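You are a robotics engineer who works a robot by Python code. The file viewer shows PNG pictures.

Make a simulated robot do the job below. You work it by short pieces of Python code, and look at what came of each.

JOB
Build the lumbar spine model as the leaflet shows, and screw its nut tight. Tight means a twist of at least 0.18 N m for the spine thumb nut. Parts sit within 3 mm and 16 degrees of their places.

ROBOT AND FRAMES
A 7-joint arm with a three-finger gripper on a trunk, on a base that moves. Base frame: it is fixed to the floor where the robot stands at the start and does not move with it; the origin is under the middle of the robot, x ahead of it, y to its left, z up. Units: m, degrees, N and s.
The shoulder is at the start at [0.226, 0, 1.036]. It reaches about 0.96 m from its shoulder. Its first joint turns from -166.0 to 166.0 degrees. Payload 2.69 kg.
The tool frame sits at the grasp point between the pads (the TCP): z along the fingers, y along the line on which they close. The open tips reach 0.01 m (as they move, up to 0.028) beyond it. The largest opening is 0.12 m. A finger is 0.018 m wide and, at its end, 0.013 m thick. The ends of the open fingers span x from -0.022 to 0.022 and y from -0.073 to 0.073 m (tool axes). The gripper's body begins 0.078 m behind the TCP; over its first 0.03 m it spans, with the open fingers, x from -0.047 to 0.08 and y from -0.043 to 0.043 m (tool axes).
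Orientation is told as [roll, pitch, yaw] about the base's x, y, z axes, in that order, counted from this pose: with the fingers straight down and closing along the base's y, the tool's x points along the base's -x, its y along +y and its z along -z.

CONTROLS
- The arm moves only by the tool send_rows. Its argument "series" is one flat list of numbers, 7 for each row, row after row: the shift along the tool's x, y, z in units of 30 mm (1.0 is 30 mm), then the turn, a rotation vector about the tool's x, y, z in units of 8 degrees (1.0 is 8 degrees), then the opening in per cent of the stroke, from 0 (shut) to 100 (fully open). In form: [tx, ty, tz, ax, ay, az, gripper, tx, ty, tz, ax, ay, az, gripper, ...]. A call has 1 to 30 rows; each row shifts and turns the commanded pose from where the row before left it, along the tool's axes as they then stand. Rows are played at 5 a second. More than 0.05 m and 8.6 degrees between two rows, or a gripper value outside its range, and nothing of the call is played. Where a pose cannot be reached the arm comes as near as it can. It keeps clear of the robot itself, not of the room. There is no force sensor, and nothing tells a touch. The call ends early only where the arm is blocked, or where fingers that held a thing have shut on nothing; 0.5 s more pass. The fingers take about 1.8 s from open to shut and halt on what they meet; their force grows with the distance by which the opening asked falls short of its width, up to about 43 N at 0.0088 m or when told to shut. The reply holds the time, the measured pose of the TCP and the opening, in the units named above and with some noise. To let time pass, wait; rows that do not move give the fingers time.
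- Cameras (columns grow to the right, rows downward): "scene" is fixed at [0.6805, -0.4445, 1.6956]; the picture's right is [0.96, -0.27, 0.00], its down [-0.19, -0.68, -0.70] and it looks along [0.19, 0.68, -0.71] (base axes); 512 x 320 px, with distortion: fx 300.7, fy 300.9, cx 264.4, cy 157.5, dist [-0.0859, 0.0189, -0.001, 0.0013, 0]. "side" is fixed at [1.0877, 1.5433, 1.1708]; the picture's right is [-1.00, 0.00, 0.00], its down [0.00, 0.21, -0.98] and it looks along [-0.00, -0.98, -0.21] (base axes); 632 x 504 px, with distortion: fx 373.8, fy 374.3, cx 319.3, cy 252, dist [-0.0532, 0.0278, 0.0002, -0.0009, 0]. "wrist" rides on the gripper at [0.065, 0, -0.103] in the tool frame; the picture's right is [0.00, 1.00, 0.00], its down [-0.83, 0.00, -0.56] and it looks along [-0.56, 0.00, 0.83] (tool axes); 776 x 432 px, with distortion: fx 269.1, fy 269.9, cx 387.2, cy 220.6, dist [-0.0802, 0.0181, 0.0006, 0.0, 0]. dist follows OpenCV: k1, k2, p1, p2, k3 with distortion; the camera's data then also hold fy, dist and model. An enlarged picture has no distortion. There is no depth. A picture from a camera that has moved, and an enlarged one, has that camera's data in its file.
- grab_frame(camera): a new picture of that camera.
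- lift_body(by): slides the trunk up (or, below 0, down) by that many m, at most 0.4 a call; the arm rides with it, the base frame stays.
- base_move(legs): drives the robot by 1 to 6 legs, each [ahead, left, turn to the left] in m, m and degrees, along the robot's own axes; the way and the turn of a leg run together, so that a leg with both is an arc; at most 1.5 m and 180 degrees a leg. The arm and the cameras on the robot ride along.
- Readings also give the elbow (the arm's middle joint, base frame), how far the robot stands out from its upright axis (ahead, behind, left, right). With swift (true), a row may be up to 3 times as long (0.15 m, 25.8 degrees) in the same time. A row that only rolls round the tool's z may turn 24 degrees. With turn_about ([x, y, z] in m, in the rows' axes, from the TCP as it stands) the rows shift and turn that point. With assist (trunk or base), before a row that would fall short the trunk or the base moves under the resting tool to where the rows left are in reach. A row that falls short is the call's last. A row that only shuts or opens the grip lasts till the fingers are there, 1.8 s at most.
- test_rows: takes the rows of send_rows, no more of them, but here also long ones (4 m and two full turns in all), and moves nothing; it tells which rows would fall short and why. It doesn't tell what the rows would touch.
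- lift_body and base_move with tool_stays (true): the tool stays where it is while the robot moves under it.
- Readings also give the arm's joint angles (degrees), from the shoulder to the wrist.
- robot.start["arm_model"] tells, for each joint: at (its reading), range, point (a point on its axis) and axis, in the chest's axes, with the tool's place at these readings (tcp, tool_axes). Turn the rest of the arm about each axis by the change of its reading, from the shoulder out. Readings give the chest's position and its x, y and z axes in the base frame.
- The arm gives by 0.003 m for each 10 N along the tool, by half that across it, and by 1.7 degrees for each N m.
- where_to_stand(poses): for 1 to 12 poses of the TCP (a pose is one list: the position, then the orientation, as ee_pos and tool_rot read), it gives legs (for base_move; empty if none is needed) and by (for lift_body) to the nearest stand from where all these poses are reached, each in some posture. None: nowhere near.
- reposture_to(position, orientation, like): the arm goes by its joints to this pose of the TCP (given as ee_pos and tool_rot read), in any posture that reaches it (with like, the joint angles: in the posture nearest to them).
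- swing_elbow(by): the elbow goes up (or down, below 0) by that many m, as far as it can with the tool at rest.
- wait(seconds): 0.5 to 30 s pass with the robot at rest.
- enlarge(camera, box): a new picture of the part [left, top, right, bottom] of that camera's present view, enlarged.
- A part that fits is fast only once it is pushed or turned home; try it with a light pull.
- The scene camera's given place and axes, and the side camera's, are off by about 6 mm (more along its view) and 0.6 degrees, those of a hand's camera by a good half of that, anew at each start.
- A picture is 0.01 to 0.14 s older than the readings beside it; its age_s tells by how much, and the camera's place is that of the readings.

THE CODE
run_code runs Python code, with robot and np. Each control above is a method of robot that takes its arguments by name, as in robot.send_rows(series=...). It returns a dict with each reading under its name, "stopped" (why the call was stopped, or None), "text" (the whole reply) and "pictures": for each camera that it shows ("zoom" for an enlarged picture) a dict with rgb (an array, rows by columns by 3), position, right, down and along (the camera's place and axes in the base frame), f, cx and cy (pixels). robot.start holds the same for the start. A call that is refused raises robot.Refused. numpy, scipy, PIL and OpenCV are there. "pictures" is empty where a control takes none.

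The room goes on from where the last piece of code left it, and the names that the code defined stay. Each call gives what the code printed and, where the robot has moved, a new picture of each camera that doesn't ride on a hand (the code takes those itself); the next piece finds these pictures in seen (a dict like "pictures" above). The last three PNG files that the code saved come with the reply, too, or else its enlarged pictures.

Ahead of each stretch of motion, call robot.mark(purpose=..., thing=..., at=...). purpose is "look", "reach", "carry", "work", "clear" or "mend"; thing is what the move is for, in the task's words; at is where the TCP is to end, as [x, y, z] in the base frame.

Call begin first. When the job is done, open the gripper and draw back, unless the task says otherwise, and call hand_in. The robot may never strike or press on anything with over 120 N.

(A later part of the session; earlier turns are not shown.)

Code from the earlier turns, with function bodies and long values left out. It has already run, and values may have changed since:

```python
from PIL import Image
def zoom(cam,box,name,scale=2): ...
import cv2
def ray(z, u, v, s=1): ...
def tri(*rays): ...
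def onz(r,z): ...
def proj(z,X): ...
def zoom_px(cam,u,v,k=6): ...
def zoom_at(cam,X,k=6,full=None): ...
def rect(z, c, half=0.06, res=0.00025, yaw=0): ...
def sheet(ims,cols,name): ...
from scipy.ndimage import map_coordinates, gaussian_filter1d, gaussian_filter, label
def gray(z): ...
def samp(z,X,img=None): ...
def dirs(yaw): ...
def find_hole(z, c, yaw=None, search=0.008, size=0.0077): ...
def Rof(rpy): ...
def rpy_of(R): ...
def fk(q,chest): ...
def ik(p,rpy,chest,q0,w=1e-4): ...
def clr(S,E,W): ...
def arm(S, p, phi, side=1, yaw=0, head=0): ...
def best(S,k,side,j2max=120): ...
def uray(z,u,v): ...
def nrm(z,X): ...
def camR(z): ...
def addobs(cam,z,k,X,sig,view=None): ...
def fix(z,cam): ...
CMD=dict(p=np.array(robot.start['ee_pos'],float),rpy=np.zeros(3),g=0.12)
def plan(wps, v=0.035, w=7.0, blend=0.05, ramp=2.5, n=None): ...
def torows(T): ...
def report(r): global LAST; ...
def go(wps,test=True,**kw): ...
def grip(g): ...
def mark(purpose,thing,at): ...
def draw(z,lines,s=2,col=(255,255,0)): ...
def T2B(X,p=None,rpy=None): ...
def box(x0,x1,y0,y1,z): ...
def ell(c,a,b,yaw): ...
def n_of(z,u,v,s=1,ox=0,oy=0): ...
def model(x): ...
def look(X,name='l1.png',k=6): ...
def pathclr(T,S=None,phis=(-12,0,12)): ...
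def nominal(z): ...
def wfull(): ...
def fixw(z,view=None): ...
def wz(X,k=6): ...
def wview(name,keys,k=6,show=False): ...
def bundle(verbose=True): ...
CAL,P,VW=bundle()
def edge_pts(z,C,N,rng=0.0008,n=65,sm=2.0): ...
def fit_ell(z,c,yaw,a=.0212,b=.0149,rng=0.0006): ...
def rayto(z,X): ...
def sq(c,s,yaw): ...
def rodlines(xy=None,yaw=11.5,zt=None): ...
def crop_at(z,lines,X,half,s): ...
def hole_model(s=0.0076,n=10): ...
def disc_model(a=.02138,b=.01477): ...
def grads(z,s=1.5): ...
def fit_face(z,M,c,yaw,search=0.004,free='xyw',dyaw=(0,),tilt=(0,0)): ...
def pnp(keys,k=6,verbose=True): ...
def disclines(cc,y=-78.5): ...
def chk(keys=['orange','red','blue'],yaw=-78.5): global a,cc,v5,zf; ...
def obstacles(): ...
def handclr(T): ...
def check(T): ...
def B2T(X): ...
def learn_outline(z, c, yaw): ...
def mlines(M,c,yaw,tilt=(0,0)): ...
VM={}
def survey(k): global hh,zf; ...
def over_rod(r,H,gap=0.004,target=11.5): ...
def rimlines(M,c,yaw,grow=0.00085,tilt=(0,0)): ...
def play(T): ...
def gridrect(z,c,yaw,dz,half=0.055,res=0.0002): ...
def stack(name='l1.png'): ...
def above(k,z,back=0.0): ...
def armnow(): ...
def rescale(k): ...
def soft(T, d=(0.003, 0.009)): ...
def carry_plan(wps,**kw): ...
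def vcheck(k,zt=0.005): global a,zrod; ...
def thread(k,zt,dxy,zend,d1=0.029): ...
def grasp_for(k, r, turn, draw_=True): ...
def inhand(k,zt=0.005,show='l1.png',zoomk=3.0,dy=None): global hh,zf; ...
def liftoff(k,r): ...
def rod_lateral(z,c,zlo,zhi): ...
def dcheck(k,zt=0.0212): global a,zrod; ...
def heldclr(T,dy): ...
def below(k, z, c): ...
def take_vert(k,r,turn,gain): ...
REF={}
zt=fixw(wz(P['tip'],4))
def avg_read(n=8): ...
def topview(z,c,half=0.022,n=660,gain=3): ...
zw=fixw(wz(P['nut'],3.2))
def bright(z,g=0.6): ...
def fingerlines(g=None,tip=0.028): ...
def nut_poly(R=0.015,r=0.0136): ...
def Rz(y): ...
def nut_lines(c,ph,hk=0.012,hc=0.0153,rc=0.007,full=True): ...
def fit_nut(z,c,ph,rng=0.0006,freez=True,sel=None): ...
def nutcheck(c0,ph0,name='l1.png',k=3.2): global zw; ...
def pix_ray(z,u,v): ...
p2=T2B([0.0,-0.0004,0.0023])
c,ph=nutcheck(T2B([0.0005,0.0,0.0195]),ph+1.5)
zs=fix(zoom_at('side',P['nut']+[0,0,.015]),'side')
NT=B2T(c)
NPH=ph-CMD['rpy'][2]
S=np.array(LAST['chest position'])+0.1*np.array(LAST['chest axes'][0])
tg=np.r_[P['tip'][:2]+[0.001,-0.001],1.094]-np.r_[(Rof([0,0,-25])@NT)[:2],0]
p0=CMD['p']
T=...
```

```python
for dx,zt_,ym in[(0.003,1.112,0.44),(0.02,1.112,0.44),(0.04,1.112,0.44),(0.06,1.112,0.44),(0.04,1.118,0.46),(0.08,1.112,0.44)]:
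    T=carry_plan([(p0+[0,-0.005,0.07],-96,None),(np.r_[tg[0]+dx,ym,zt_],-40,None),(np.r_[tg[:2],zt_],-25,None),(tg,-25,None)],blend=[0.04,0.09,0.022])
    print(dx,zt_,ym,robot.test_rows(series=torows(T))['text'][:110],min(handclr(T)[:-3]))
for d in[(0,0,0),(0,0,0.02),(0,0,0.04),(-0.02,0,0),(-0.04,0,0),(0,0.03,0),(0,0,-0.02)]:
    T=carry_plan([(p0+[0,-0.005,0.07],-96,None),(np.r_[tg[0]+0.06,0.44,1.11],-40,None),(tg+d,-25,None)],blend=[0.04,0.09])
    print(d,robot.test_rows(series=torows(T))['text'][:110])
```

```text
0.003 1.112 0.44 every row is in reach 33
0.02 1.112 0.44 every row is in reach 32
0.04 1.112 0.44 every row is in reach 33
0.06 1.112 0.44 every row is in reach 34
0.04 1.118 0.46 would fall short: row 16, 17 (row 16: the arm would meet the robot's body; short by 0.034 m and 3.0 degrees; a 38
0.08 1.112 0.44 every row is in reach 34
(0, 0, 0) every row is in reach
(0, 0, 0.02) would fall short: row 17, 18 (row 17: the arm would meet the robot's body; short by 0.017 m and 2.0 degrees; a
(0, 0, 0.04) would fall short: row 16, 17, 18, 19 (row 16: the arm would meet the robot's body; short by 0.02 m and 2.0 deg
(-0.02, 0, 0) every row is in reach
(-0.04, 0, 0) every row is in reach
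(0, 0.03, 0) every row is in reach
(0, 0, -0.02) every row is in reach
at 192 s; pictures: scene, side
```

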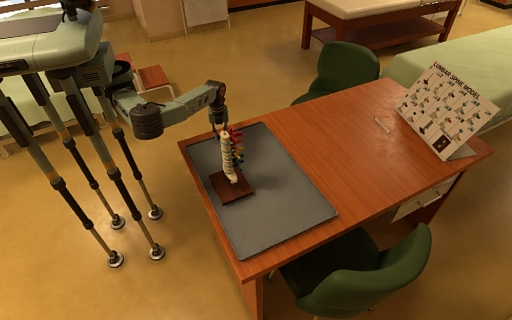

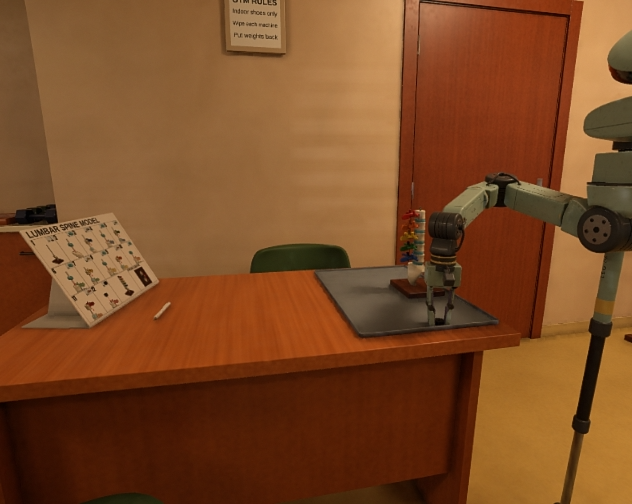

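```python
print(arm(np.array([.39,.41,1.037]),[.758,.326,1.09],0,yaw=22)['q'].round(1))
T=carry_plan([(p0+[0,-0.001,0.05],-96,None),(np.r_[p0[0]-0.004,p0[1]-0.005,1.118],22,None)],blend=[0.03],w=8)
check(T)
assert robot.test_rows(series=torows(T))['text'].startswith('every row')
mark('carry','spine thumb nut',np.r_[P['tip'][:2],1.087])
play(T);armnow()
c,ph=nutcheck(T2B(NT),NPH+CMD['rpy'][2])
zs=fix(zoom_at('side',c),'side')
crop_at(bright(zs),nut_lines(c,ph),c-[0,0,.005],(110,70),6).save('l2.png')
print(LAST['text'])
```

```text
[  73.4  110.6  -58.1  109.1    nan  110.6 -154.3]
20 every row is in reach 
arm [97, 97, 97, 96, 93, 93, 93, 95, 98, 102, 107, 112, 118, 124, 130, 136, 142, 148, 152, 154] 
hand [165, 168, 175, 176, 176, 173, 167, 163, 161, 160, 164, 170, 181, 194, 204, 205, 205, 206, 208, 210]
t 196.8 stop None pos [0.7677, 0.616, 1.1183] err mm [-1.7  1.9  0.3] rot [0.0, 0.2, 21.9] cmd [ 0.  0. 22.] open 0.0288 
  q [71.2, 110.8, -55.0, 105.4, -57.7, 115.2, -154.1] elbow [0.5326, 0.4022, 1.1819] chest [0.299, 0.7042, 1.0373]
forearm axis: level distance to rod 0.189 at z 1.251 | elbow 0.239 1.184
nut in tool [ 0.32  0.77 18.49] phase rel 11.48 err 0.047
time_s: 196.8
ee_pos: [0.7677, 0.616, 1.1183]
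tool_rot: [0.0, 0.2, 21.9]
opening: 0.0288
joint angles: [71.2, 110.8, -55.0, 105.4, -57.7, 115.2, -154.1]
elbow: [0.5326, 0.4022, 1.1819]
joints allow a turn about the tool's z of: [30.0, -10.0]
trunk travel left (down, up): [-0.615, -0.002]
robot x, y, heading: [0.1733, 0.7043, -0.2]
stands out: [0.646, 0.306, 0.306, 0.373]
chest position: [0.299, 0.7042, 1.0373]
chest axes: [[1.0, -0.0054, -0.0001], [0.0054, 1.0, 0.0], [0.0001, 0.0, 1.0]]
at 197 s; pictures: scene, side, l1.png, l2.png
```

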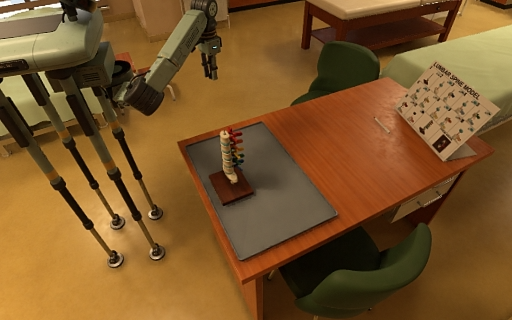

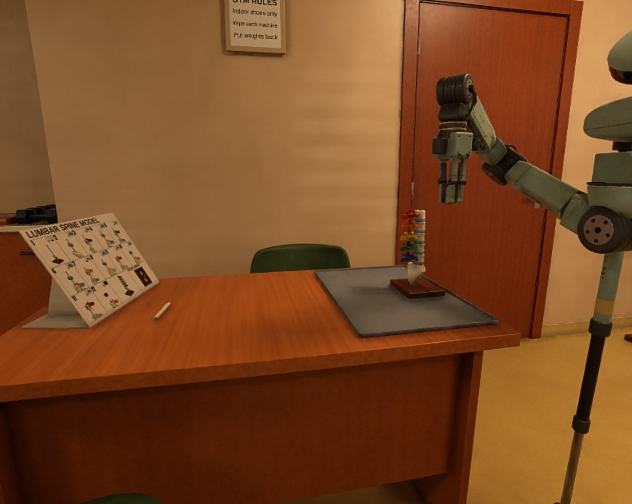

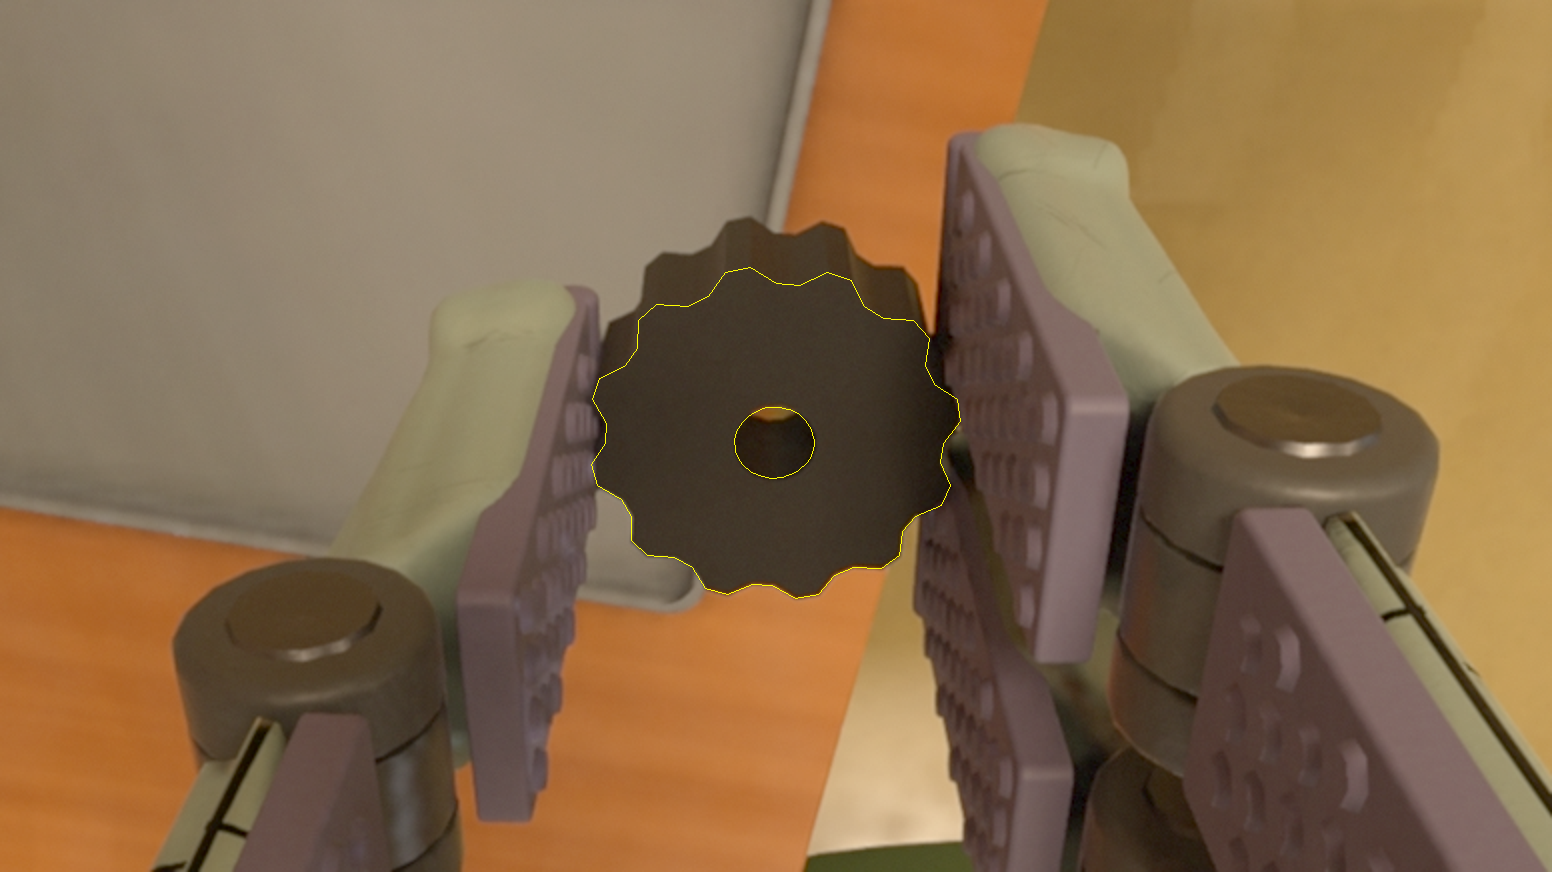

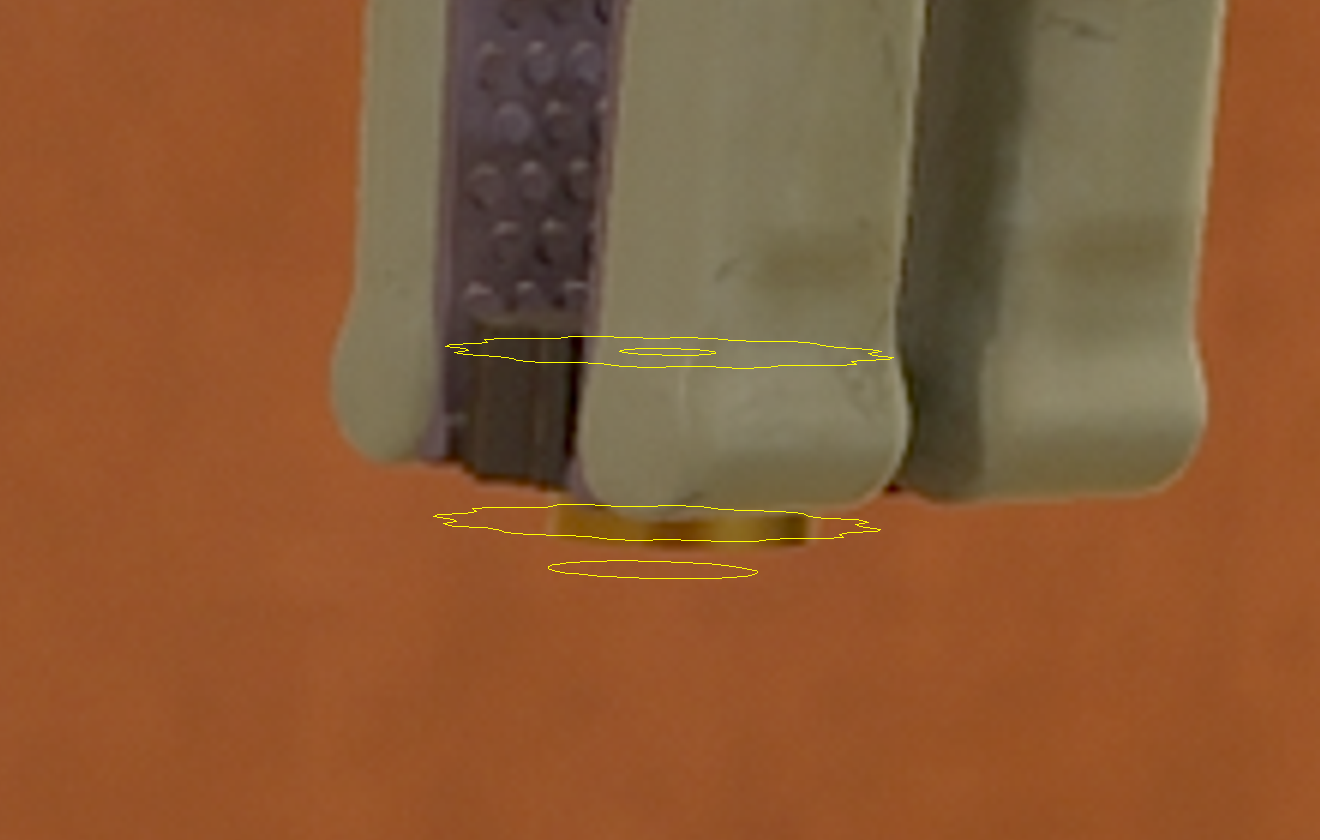

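```python
G=lambda g: g/0.12*100
def rolls(deg,n,dz=0,g=None):
    g=CMD['g'] if g is None else g
    return [0,0,dz/n/0.03,0,0,deg/n/8,G(g)]*n
for dz in(0,0.02,0.032,0.044):
    pre=[0,0,dz/0.03,0,0,0,G(CMD['g'])]
    print(dz,robot.test_rows(series=pre+rolls(310,13))['text'][:200])
    print(dz,robot.test_rows(series=pre+rolls(310,13)+rolls(-310,13))['text'][:200])
    print(dz,robot.test_rows(series=pre+rolls(230,29))['text'][:200])
```

```text
0 every row is in reach
0 every row is in reach
0 every row is in reach
0.02 every row is in reach
0.02 every row is in reach
0.02 every row is in reach
0.032 every row is in reach
0.032 every row is in reach
0.032 every row is in reach
0.044 every row is in reach
0.044 every row is in reach
0.044 every row is in reach
at 197 s; pictures: scene, side
```

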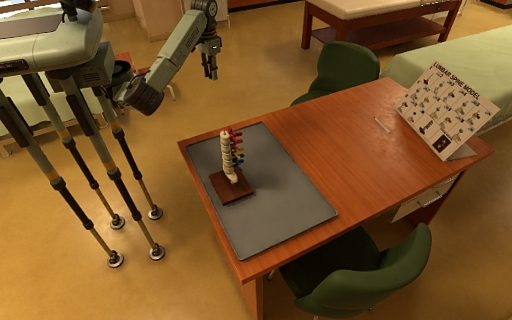

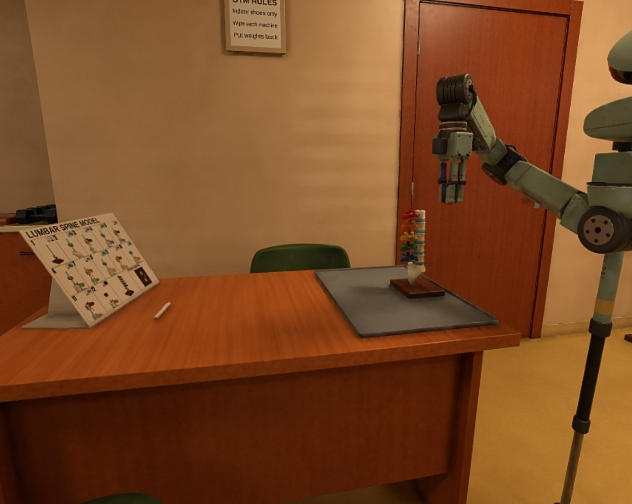

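```python
NT=B2T(c);NPH=ph-CMD['rpy'][2]
d=(P['tip']-c-[-0.0018,0.001,0])@Rz(-0.3)
print(d)
def hd(r): a=np.array(r['chest axes'][0]);return np.degrees(np.arctan2(a[1],a[0]))
r0=dict(LAST)
r=robot.base_move(legs=[[float(d[0]),float(d[1]*0.985),0]])
print(r['text']);
dh=hd(r)-hd(r0)
CMD['p']=np.array(r['chest position'])*[1,1,0]+Rz(dh)@(CMD['p']-np.array(r0['chest position'])*[1,1,0]);CMD['rpy'][2]+=dh
report(r);print(CMD)
def nut_lines(c,ph,hk=0.011,hc=0.015,rc=0.009,full=True):
    Q=nut_poly()@Rz(ph).T
    L=[c+Q,ell(c,.0032,.0032,0)]
    if full: L+=[c+Q-[0,0,hk],ell(c-[0,0,hc],rc,rc,0)]
    return L
def views(cr,ph,name='l2.png',ctr=None,half=(60,60),s=6):
    global zs,zc
    zc=fix(zoom_at('scene',P['tip']),'scene');zs=fix(zoom_at('side',P['tip']),'side')
    L=[] if cr is None else nut_lines(cr,ph);ctr=P['tip']+[0,0,0.005] if ctr is None else ctr
    L=L+[ell(P['tip'],.003,.003,0)]
    Image.fromarray(np.hstack([np.array(crop_at(bright(z,0.7),L,ctr,half,s))[:2*half[1]*s-2] for z in(zc,zs)])).save(name)
c,ph=nutcheck(T2B(NT),NPH+CMD['rpy'][2],name=None)
draw(bright(zw),nut_lines(c,ph,full=False)+mlines(VM['red'],np.r_[P['tip'][:2],1.0405],11.5)+rodlines(),2).save('l1.png')
views(c,ph,ctr=P['tip']+[0,0,.018],half=(60,75))
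```

```text
[-0.0071 -0.2898 -0.0466]
time_s: 199.7
ee_pos: [0.761, 0.322, 1.1186]
tool_rot: [-0.2, 0.2, 22.2]
opening: 0.0288
joint angles: [71.1, 110.8, -55.1, 105.4, -57.7, 115.2, -154.0]
elbow: [0.5267, 0.1039, 1.1858]
trunk travel left (down, up): [-0.615, -0.002]
robot x, y, heading: [0.1657, 0.4028, 0.1]
stands out: [0.646, 0.306, 0.306, 0.372]
chest position: [0.2928, 0.4069, 1.0369]
chest axes: [[1.0, 0.0002, -0.0001], [-0.0002, 1.0, -0.0005], [0.0001, 0.0005, 1.0]]
t 199.7 stop None pos [0.761, 0.322, 1.1186] err mm [-2.7  2.5  0.6] rot [-0.2, 0.2, 22.2] cmd [ 0.   0.  22.3] open 0.0288 
  q [71.1, 110.8, -55.1, 105.4, -57.7, 115.2, -154.0] elbow [0.5267, 0.1039, 1.1858] chest [0.2928, 0.4069, 1.0369]
{'p': array([0.7637, 0.3195, 1.118 ]), 'rpy': array([ 0.    ,  0.    , 22.3209]), 'g': np.float64(0.018)}
nut in tool [ 0.14  0.76 18.77] phase rel 11.52 err 0.046
at 200 s; pictures: scene, side, l1.png, l2.png
```

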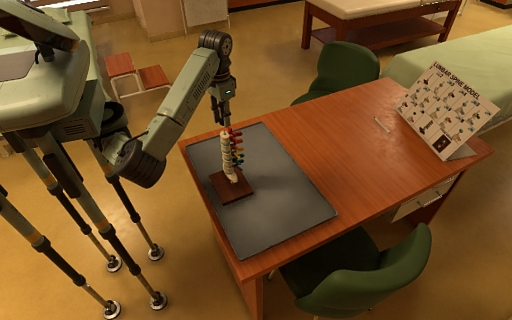

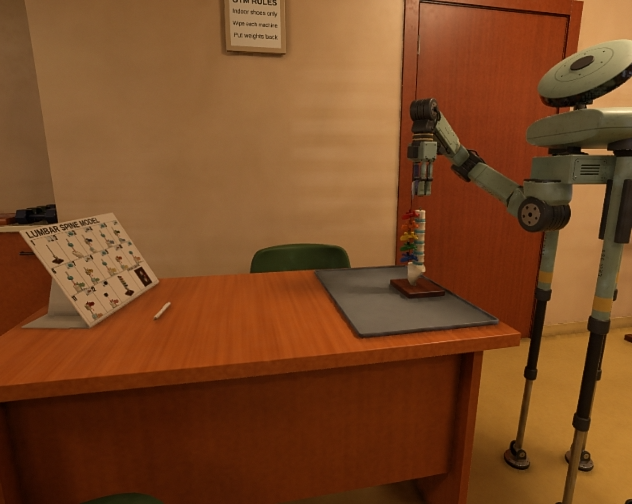

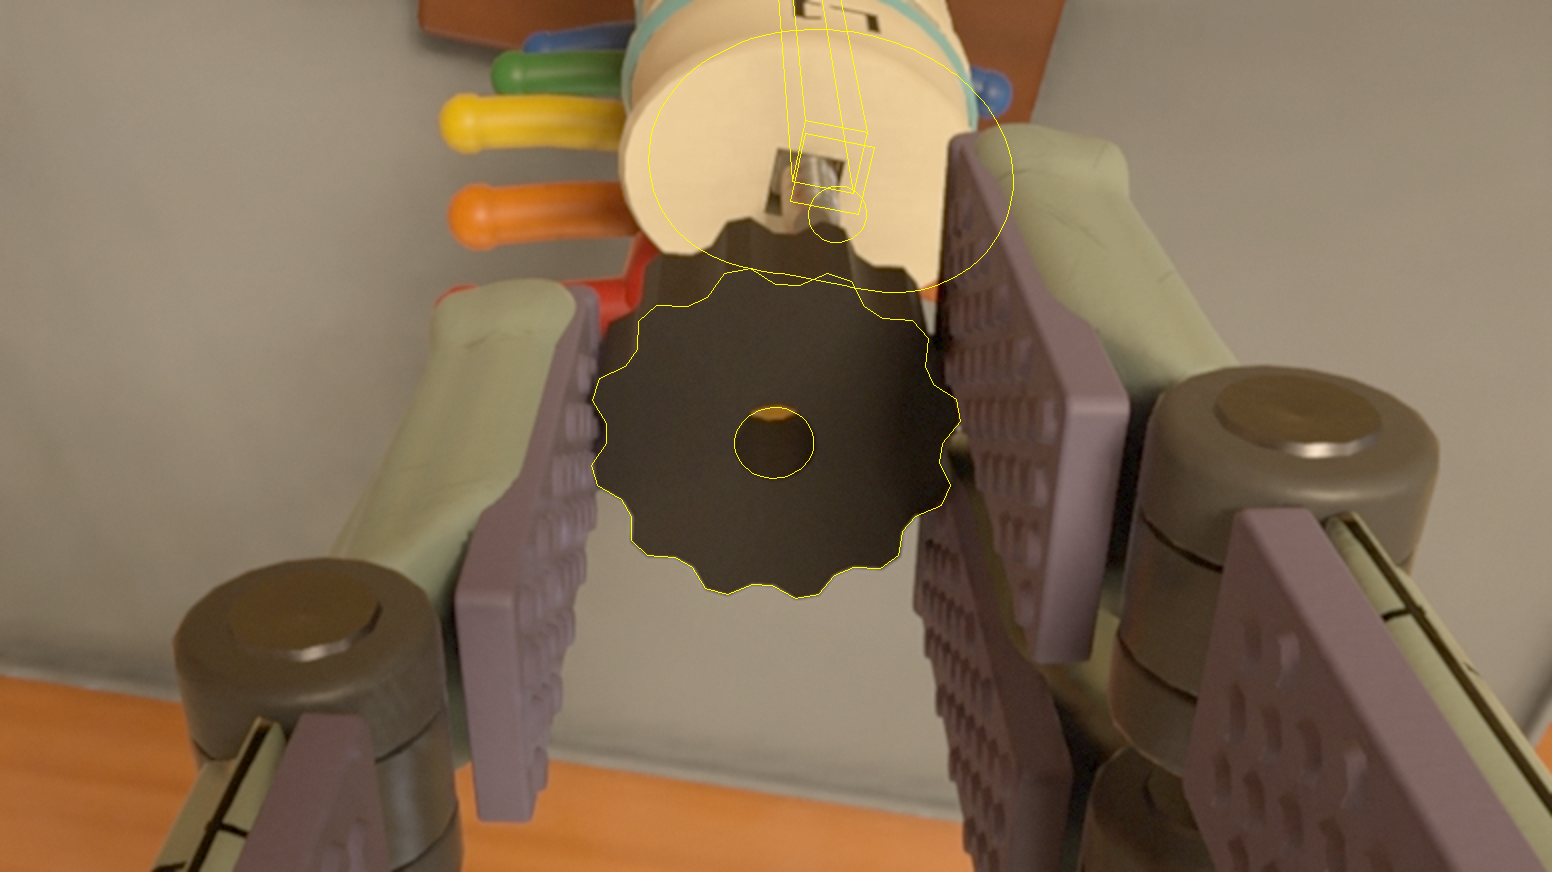

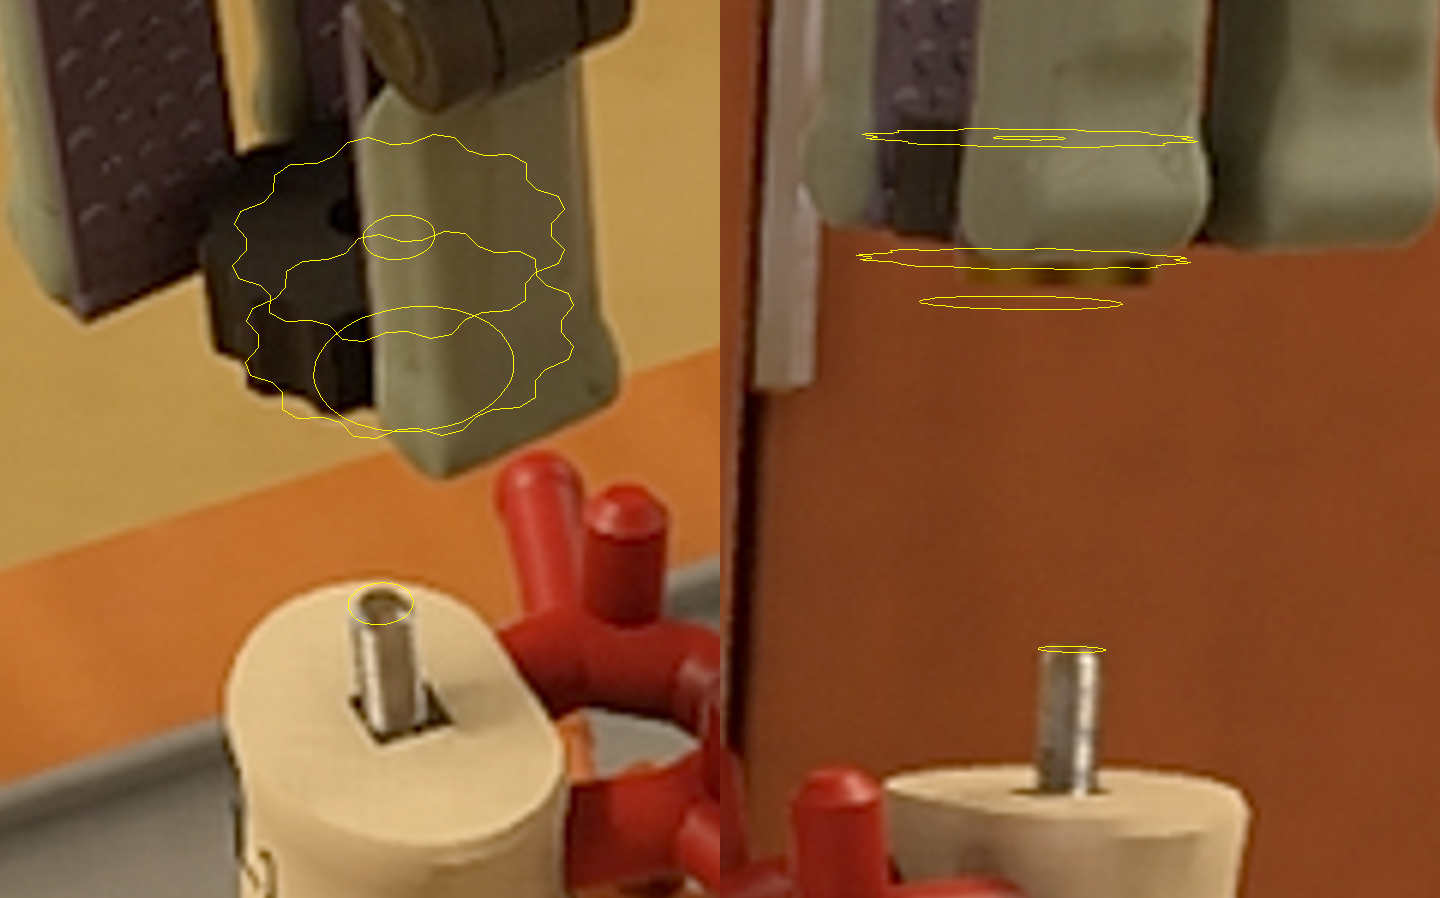

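```python
pa=CMD['p']+[-0.0017,0.0038,0]
go([(pa-[0,0,0.016],26,None),(pa-[0,0,0.0295],26,None)],v=0.008,blend=0.005,ramp=1)
print(LAST['text'])
c,ph=nutcheck(T2B(NT),NPH+CMD['rpy'][2],name=None)
zw2=fixw(wz(T2B([0,0,0.05]),3.2))
draw(bright(zw2,0.8),nut_lines(c,ph,full=False)+mlines(VM['red'],np.r_[P['tip'][:2],1.0405]-[-.003,.0016,.0019],11.5),2).save('l1.png')
cr=T2B(NT)+[-.003,.0016,.0019]
views(cr,ph)
```

```text
t 201.2 stop None pos [0.757, 0.3236, 1.0891] err mm [-5.   0.3  0.6] rot [-0.3, 0.2, 25.8] cmd [ 0.  0. 26.] open 0.0288 
  q [71.4, 107.6, -56.1, 109.6, -59.8, 113.8, -155.7] elbow [0.5242, 0.096, 1.1668] chest [0.2933, 0.4064, 1.0384]
time_s: 201.2
ee_pos: [0.757, 0.3236, 1.0891]
tool_rot: [-0.3, 0.2, 25.8]
opening: 0.0288
joint angles: [71.4, 107.6, -56.1, 109.6, -59.8, 113.8, -155.7]
elbow: [0.5242, 0.096, 1.1668]
joints allow a turn about the tool's z of: [40.0, -10.0]
trunk travel left (down, up): [-0.615, -0.002]
robot x, y, heading: [0.1656, 0.4025, 0.1]
stands out: [0.643, 0.306, 0.306, 0.379]
chest position: [0.2933, 0.4064, 1.0384]
chest axes: [[1.0, 0.0001, 0.0], [-0.0001, 1.0, 0.0], [0.0, 0.0, 1.0]]
nut in tool [ 0.17  0.76 18.71] phase rel 11.49 err 0.046
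at 201 s; pictures: scene, side, l1.png, l2.png
```

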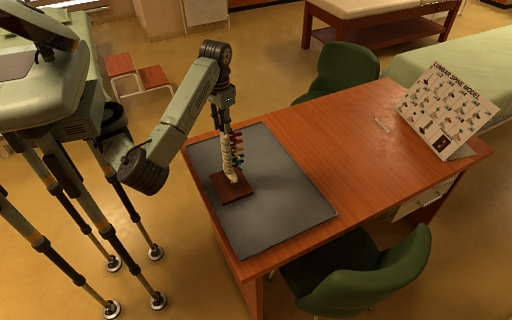

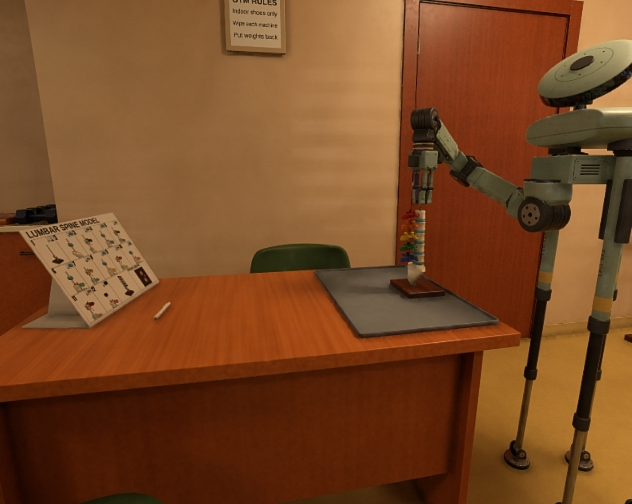

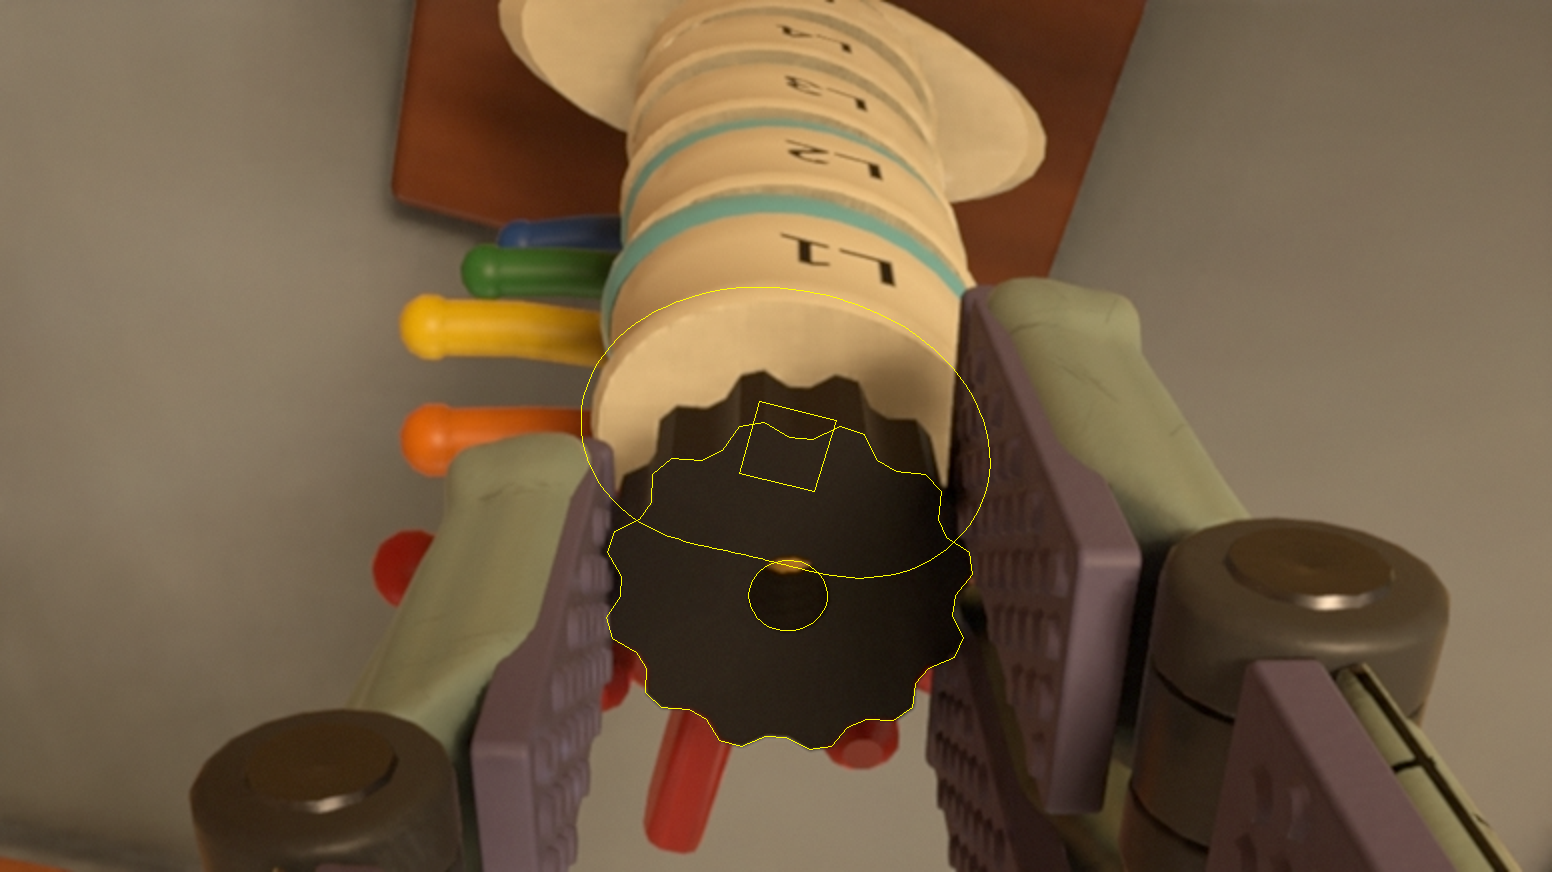

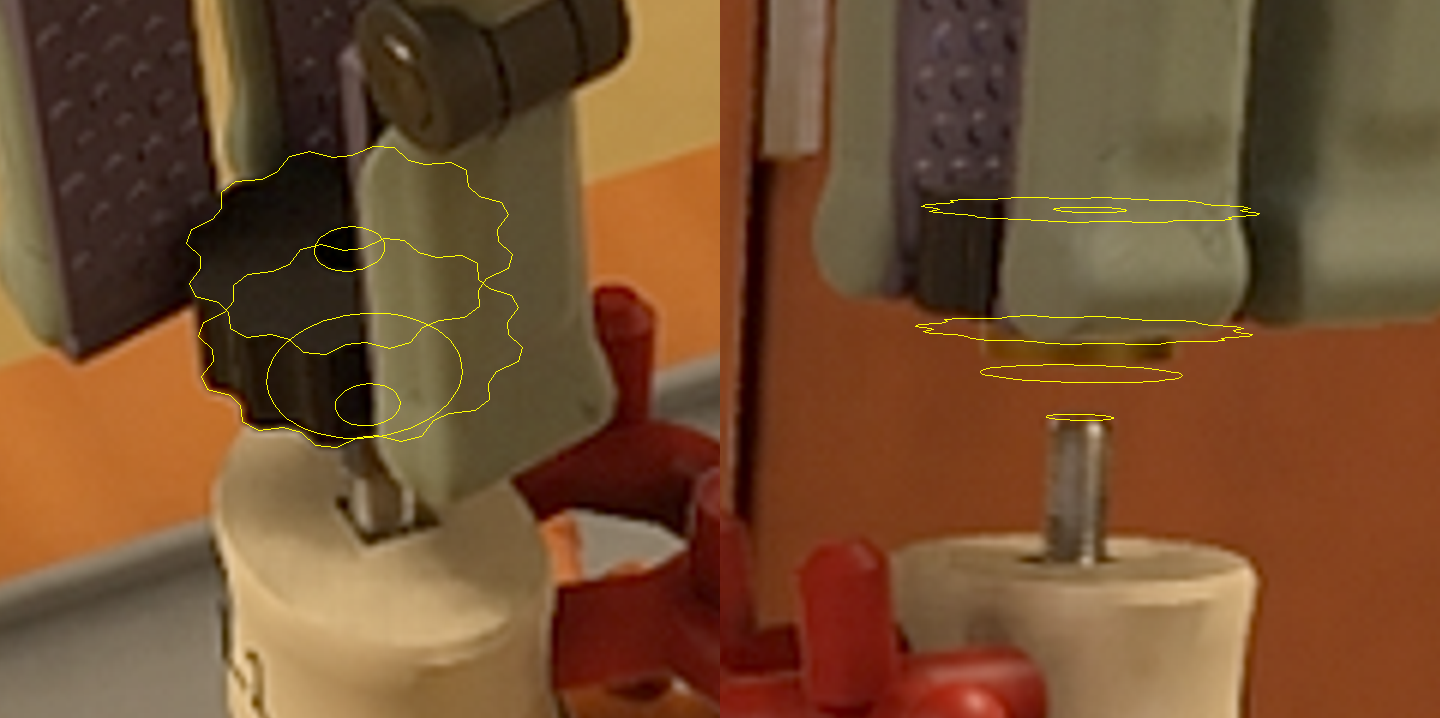

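```python
def occluded(X,cam,off,g=None,m=0.0012):
    g=(LAST['opening'] if g is None else g)/2
    o=B2T(X-off);d=B2T(np.array(cam)-off)-o;hit=np.zeros(len(X),bool)
    for lo,hi in[([-.022,g,-.078],[.022,g+.014,.0283]),([-.009,-g-.014,-.078],[.009,-g,.0283]),([-.024,g,-.078],[.024,g+.022,-.003]),([-.011,-g-.022,-.078],[.011,-g,-.003]),([-.05,-.045,-.24],[.045,.045,-.078]),([.04,-.02,-.135],[.092,.02,-.08])]:
        t1=(np.array(lo)-m-o)/d;t2=(np.array(hi)+m-o)/d
        a=np.minimum(t1,t2).max(1);b=np.maximum(t1,t2).min(1);hit|=(b>np.maximum(a,0))
    return hit
def nut_sil(z,c,ph):
    # silhouette points of the nut (as offsets from c) with picture normals
    Q=nut_poly()@Rz(ph).T;s=8
    rings=[Q,Q-[0,0,.011]];col=[ell(np.array([0,0,-.011]),.009,.009,0),ell(np.array([0,0,-.015]),.009,.009,0)]
    u0=proj(z,c)[0]-[45,35];M=np.zeros((90*s,90*s),np.uint8)
    for A,B in(rings,col):
        a=(proj(z,c+A)-u0)*s;b=(proj(z,c+B)-u0)*s
        for poly in[a,b]+[np.array([a[i],a[i+1],b[i+1],b[i]]) for i in range(len(a)-1)]: cv2.fillPoly(M,[np.round(poly*16).astype(np.int32)],255,shift=4)
    ct=max(cv2.findContours(M,cv2.RETR_EXTERNAL,cv2.CHAIN_APPROX_NONE)[0],key=len)[:,0].astype(float)
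    t=np.roll(ct,-4,0)-np.roll(ct,4,0);n=np.c_[t[:,1],-t[:,0]];n/=np.linalg.norm(n,axis=1)[:,None]
    return ct[::4]/s+u0,n[::4]
def avgzoom(cam,n=3):
    Z=[fix(zoom_at(cam,P['tip']),cam) for _ in range(n)];o=dict(Z[0]);o['rgb']=np.mean([z['rgb'] for z in Z],0).round().astype(np.uint8);return o
def fit_real(cr,ph,cm,Z,it=4):
    cr=cr.copy()
    for k in range(it):
        A=[];b=[];cnt=[]
        for z in Z:
            uv,n=nut_sil(z,cr,ph);ctr=cr-[0,0,.007];dep=(ctr-z['position'])@z['along']
            X=np.array([z['position']+pix_ray(z,*p)*dep for p in uv])
            ok=~occluded(X,z['position'],cr-cm);uv,n=uv[ok],n[ok]
            if not len(uv): cnt.append(0);continue
            rg=[2.5,1.8,1.3,1.2][min(k,3)];ds=np.linspace(-rg-1,rg+1,61);pp=uv[:,None]+n[:,None]*ds[None,:,None]
            Gd=np.sqrt(sum(gaussian_filter1d(map_coordinates(z['rgb'][...,ch].astype(float),[pp[...,1],pp[...,0]],order=1),4,axis=1,order=1)**2 for ch in range(3)))/(ds[1]-ds[0])
            i=Gd.argmax(1);e=ds[i];w=np.minimum(1,Gd.max(1)/20)*(abs(e)<rg)
            J=np.array([(proj(z,ctr+v*1e-3)-proj(z,ctr))[0] for v in np.eye(3)])
            w=w/np.sqrt(1+(e/0.8)**2) if k>1 else w
            A.append((n@J.T)*w[:,None]);b.append(e*w);cnt.append(int(w.sum()))
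        A=np.vstack(A+[np.eye(3)*.3]);b=np.r_[np.concatenate(b),0,0,0]
        cr+=np.linalg.lstsq(A,b,rcond=None)[0]/1000
    print('real nut: off rod mm',((cr-P['tip'])[:2]*1000).round(2),'bottom over tip',round((cr[2]-.015-P['tip'][2])*1000,2),'over L1',round((cr[2]-.015-1.0405)*1000,2),'n',cnt,'real-model',((cr-cm)*1000).round(1))
    return cr
def show_real(cr,ph,Z,name='l2.png',ctr=None,half=(60,60),s=6,lines=True):
    L=(nut_lines(cr,ph) if lines else [])+[ell(P['tip'],.003,.003,0)];ctr=P['tip']+[0,0,0.002] if ctr is None else ctr
    Image.fromarray(np.hstack([np.array(crop_at(bright(z,0.7),L,ctr,half,s))[:2*half[1]*s-2] for z in Z])).save(name)
Z=[avgzoom('scene'),avgzoom('side')]
cr=fit_real(cr+[0,-0.0014,0.0017],ph,T2B(NT),Z);show_real(cr,ph,Z,half=(45,45),s=8)
print(P['tip'])
```

```text
real nut: off rod mm [-0.16 -2.4 ] bottom over tip 5.5 over L1 17.96 n [96, 91] real-model [-3.1 -0.3  3.4]
[0.7584 0.3259 1.053 ]
at 201 s; pictures: l2.png
```

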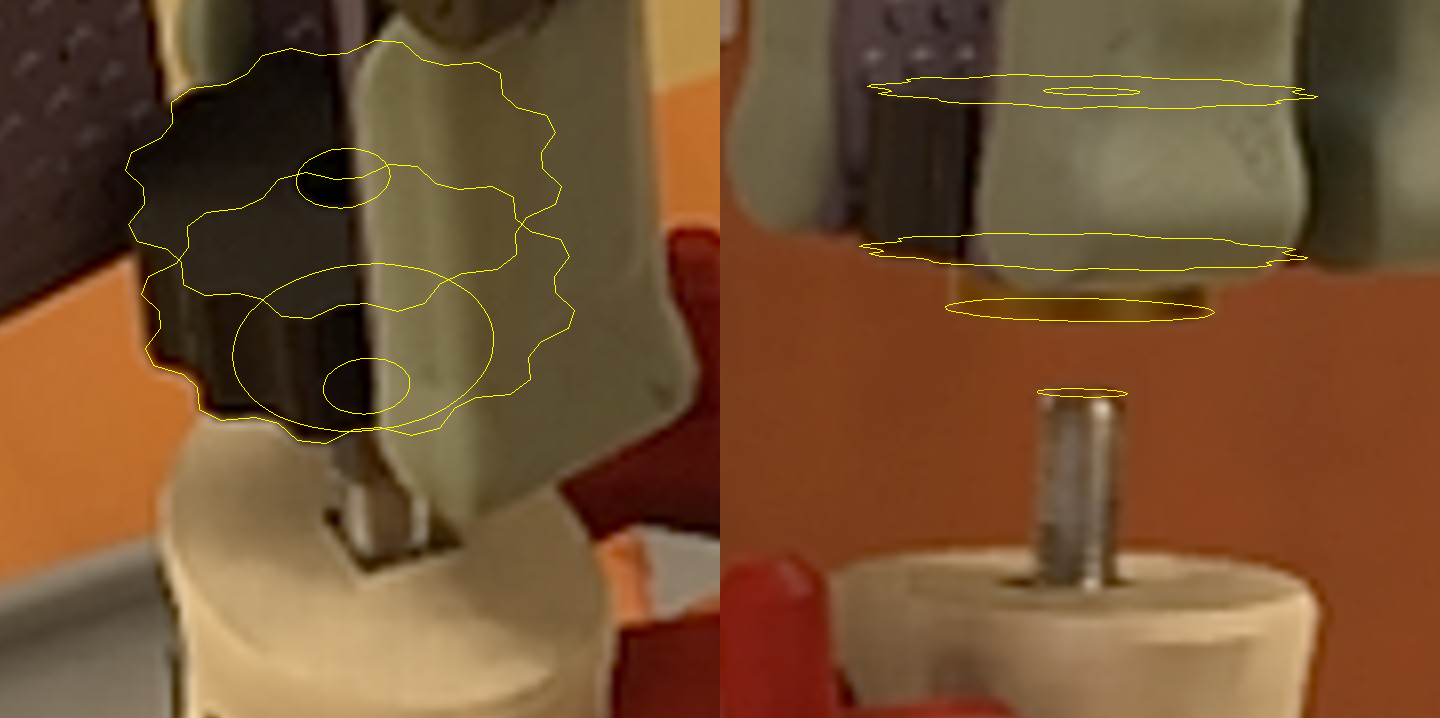

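```python
def meanz(L): o=dict(L[0]);o['rgb']=np.mean([z['rgb'] for z in L],0).round().astype(np.uint8);return o
R0=[meanz(REF['scene']),meanz(REF['side'])]
TIP=P['tip']+[0.00025,0.0002,0]
Lr=[ell(TIP,.0022,.0022,0),ell(TIP-[0,0,.0007],.0029,.0029,0),ell(np.r_[TIP[:2],1.0405],.0029,.0029,0)]
Image.fromarray(np.hstack([np.array(crop_at(z,Lr,TIP-[0,0,.006],(20,22),16))[:700] for z in R0])).save('l1.png')
# L1 relative to the rod, from the earlier hand-camera picture, and L1 now
rl=fit_face(zt,VM['red'],np.r_[P['tip'][:2]+[0.0,-0.001],1.0405],11.5,search=0.003,free='xyzw');print(rl)
rs=fit_face(R0[0],VM['red'],np.r_[P['tip'][:2],1.0405],11.5,search=0.002,free='xyw');print(rs,(rs['c']-TIP)*1000)
C0,N0=VM['red'];cm=T2B(NT);l1z=1.0405-(cr-cm)[2]
g0=np.r_[(rs['c']-(cr-cm))[:2],l1z]
Cw=C0@Rz(11.5).T+g0;uvw=proj(zw2,Cw)*2
vis=(np.linalg.norm(C0,axis=1)>0.009)&(uvw[:,1]<425)&(uvw[:,0]<940)
rn=fit_face(zw2,(C0[vis],N0[vis]),g0,rs['yaw'],search=0.0008,free='xy');print(rn)
print('nut - rod by hand camera',((c-rn['c'])+(rs['c']-TIP))[:2]*1000)
crop_at(zw2,mlines(VM['red'],rn['c'],rn['yaw']),rn['c'],(130,90),5).save('l2.png')
tipw=rl['c']-(rs['c']-TIP)
crop_at(zt,mlines(VM['red'],rl['c'],rl['yaw'])+[ell(tipw,.0022,.0022,0)],rl['c'],(130,100),5).save('l3.png')
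```

```text
{'c': array([0.7561, 0.3234, 1.0431]), 'yaw': 11.45, 'tilt': array([0., 0.]), 'med': 0.19}
{'c': array([0.7587, 0.3248, 1.0405]), 'yaw': 12.18, 'tilt': array([0., 0.]), 'med': 0.01} [  0.067   -1.276  -12.4581]
Traceback (most recent call last):
  File "code109", line 9, in <module>
    C0,N0=VM['red'];cm=T2B(NT);l1z=1.0405-(cr-cm)[2]
                       ~~~^^^^
  File "code16", line 26, in T2B
    def T2B(X,p=None,rpy=None): return np.array(X)@Rof(CMD['rpy'] if rpy is None else rpy).T+(CMD['p'] if p is None else p)
                                                   ~~~^^^^^^^^^^^^^^^^^^^^^^^^^^^^^^^^^^^^
  File "code10", line 5, in Rof
    def Rof(rpy): return Rot.from_euler('xyz',rpy,degrees=True).as_matrix()@R0
                         ~~~~~~~~~~~~~~~~~~~~~~~~~~~~~~~~~~~~~~~~~~~~~~~~~~^~~
ValueError: matmul: Input operand 1 has a mismatch in its core dimension 0, with gufunc signature (n?,k),(k,m?)->(n?,m?) (size 2 is different from 3)
at 201 s; pictures: l1.png
```

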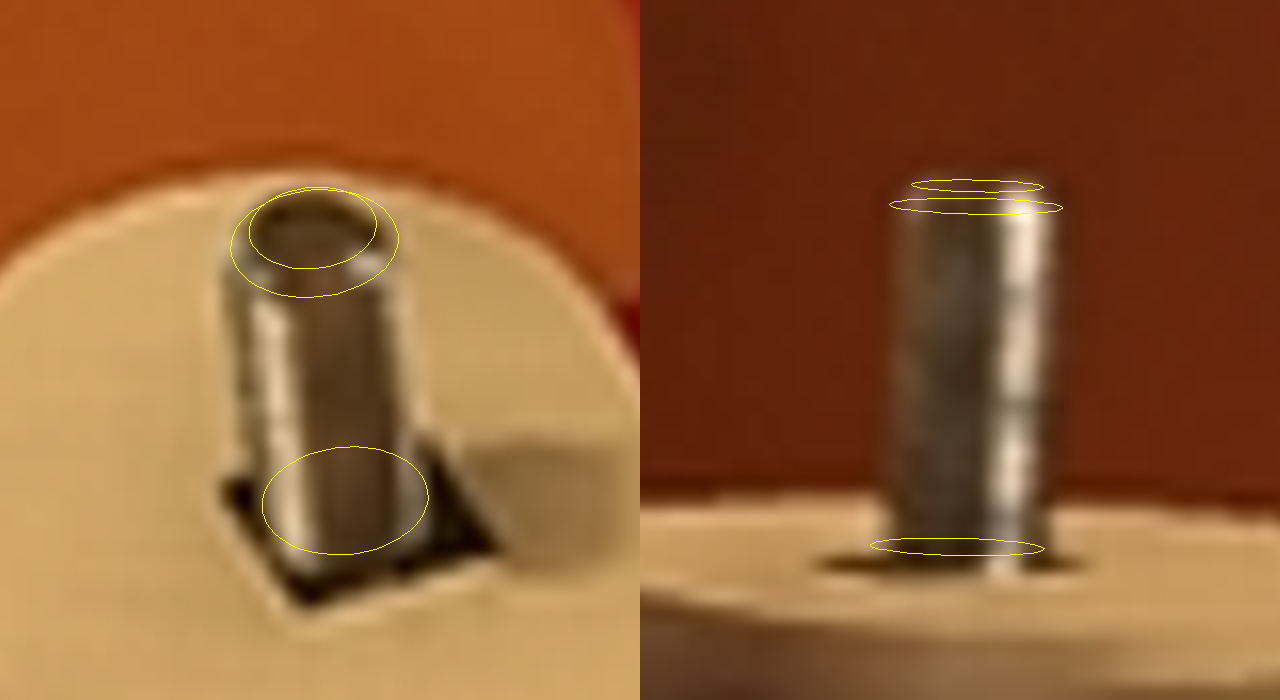

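```python
RZ0=R0;R0=np.diag([-1.,1.,-1.])
print(Rof([0,0,0]),B2T(c)*1000)
import types
used=set()
def names(co):
    s=set(co.co_names)
    for k in co.co_consts:
        if isinstance(k,types.CodeType): s|=names(k)
    return s
for k_,f_ in list(globals().items()):
    if isinstance(f_,types.FunctionType) and f_.__code__.co_filename.startswith('code'): used|=names(f_.__code__)
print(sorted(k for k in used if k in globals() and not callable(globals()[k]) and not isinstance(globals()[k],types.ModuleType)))
L1TOP=1.040
rs=fit_face(RZ0[0],VM['red'],np.r_[P['tip'][:2],L1TOP],11.5,search=0.002,free='xyw');print(rs,(rs['c']-TIP)*1000)
C0_,N0_=VM['red'];cm=T2B(NT);l1z=L1TOP-(cr-cm)[2]
g0=np.r_[(rs['c']-(cr-cm))[:2],l1z]
uvw=proj(zw2,C0_@Rz(11.5).T+g0)*2
vis=(np.linalg.norm(C0_,axis=1)>0.009)&(uvw[:,1]<425)&(uvw[:,0]<940)
rn=fit_face(zw2,(C0_[vis],N0_[vis]),g0,rs['yaw'],search=0.0008,free='xy');print(rn)
print('nut - rod by hand camera',((c-rn['c'])+(rs['c']-TIP))[:2]*1000,' by fixed',(cr-TIP)[:2]*1000)
crop_at(zw2,mlines(VM['red'],rn['c'],rn['yaw']),rn['c'],(130,90),5).save('l2.png')
tipw=rl['c']-(rs['c']-TIP)
crop_at(zt,mlines(VM['red'],rl['c'],rl['yaw'])+[ell(tipw,.0022,.0022,0)],rl['c'],(130,100),5).save('l3.png')
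```

```text
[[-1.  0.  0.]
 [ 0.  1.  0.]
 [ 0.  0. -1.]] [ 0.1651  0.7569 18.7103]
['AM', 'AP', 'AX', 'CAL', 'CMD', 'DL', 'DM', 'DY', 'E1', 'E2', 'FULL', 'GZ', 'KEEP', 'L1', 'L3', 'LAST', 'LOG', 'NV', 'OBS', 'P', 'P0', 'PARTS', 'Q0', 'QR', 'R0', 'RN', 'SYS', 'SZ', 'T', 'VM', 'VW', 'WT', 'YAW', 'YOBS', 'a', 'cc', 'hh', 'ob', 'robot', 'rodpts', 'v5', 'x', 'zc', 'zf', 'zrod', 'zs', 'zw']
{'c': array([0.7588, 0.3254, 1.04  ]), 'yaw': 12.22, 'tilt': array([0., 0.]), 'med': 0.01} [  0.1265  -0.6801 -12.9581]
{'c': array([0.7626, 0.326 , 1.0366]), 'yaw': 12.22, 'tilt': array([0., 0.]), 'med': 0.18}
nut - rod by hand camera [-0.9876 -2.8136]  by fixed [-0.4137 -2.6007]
at 201 s; pictures: l2.png, l3.png
```

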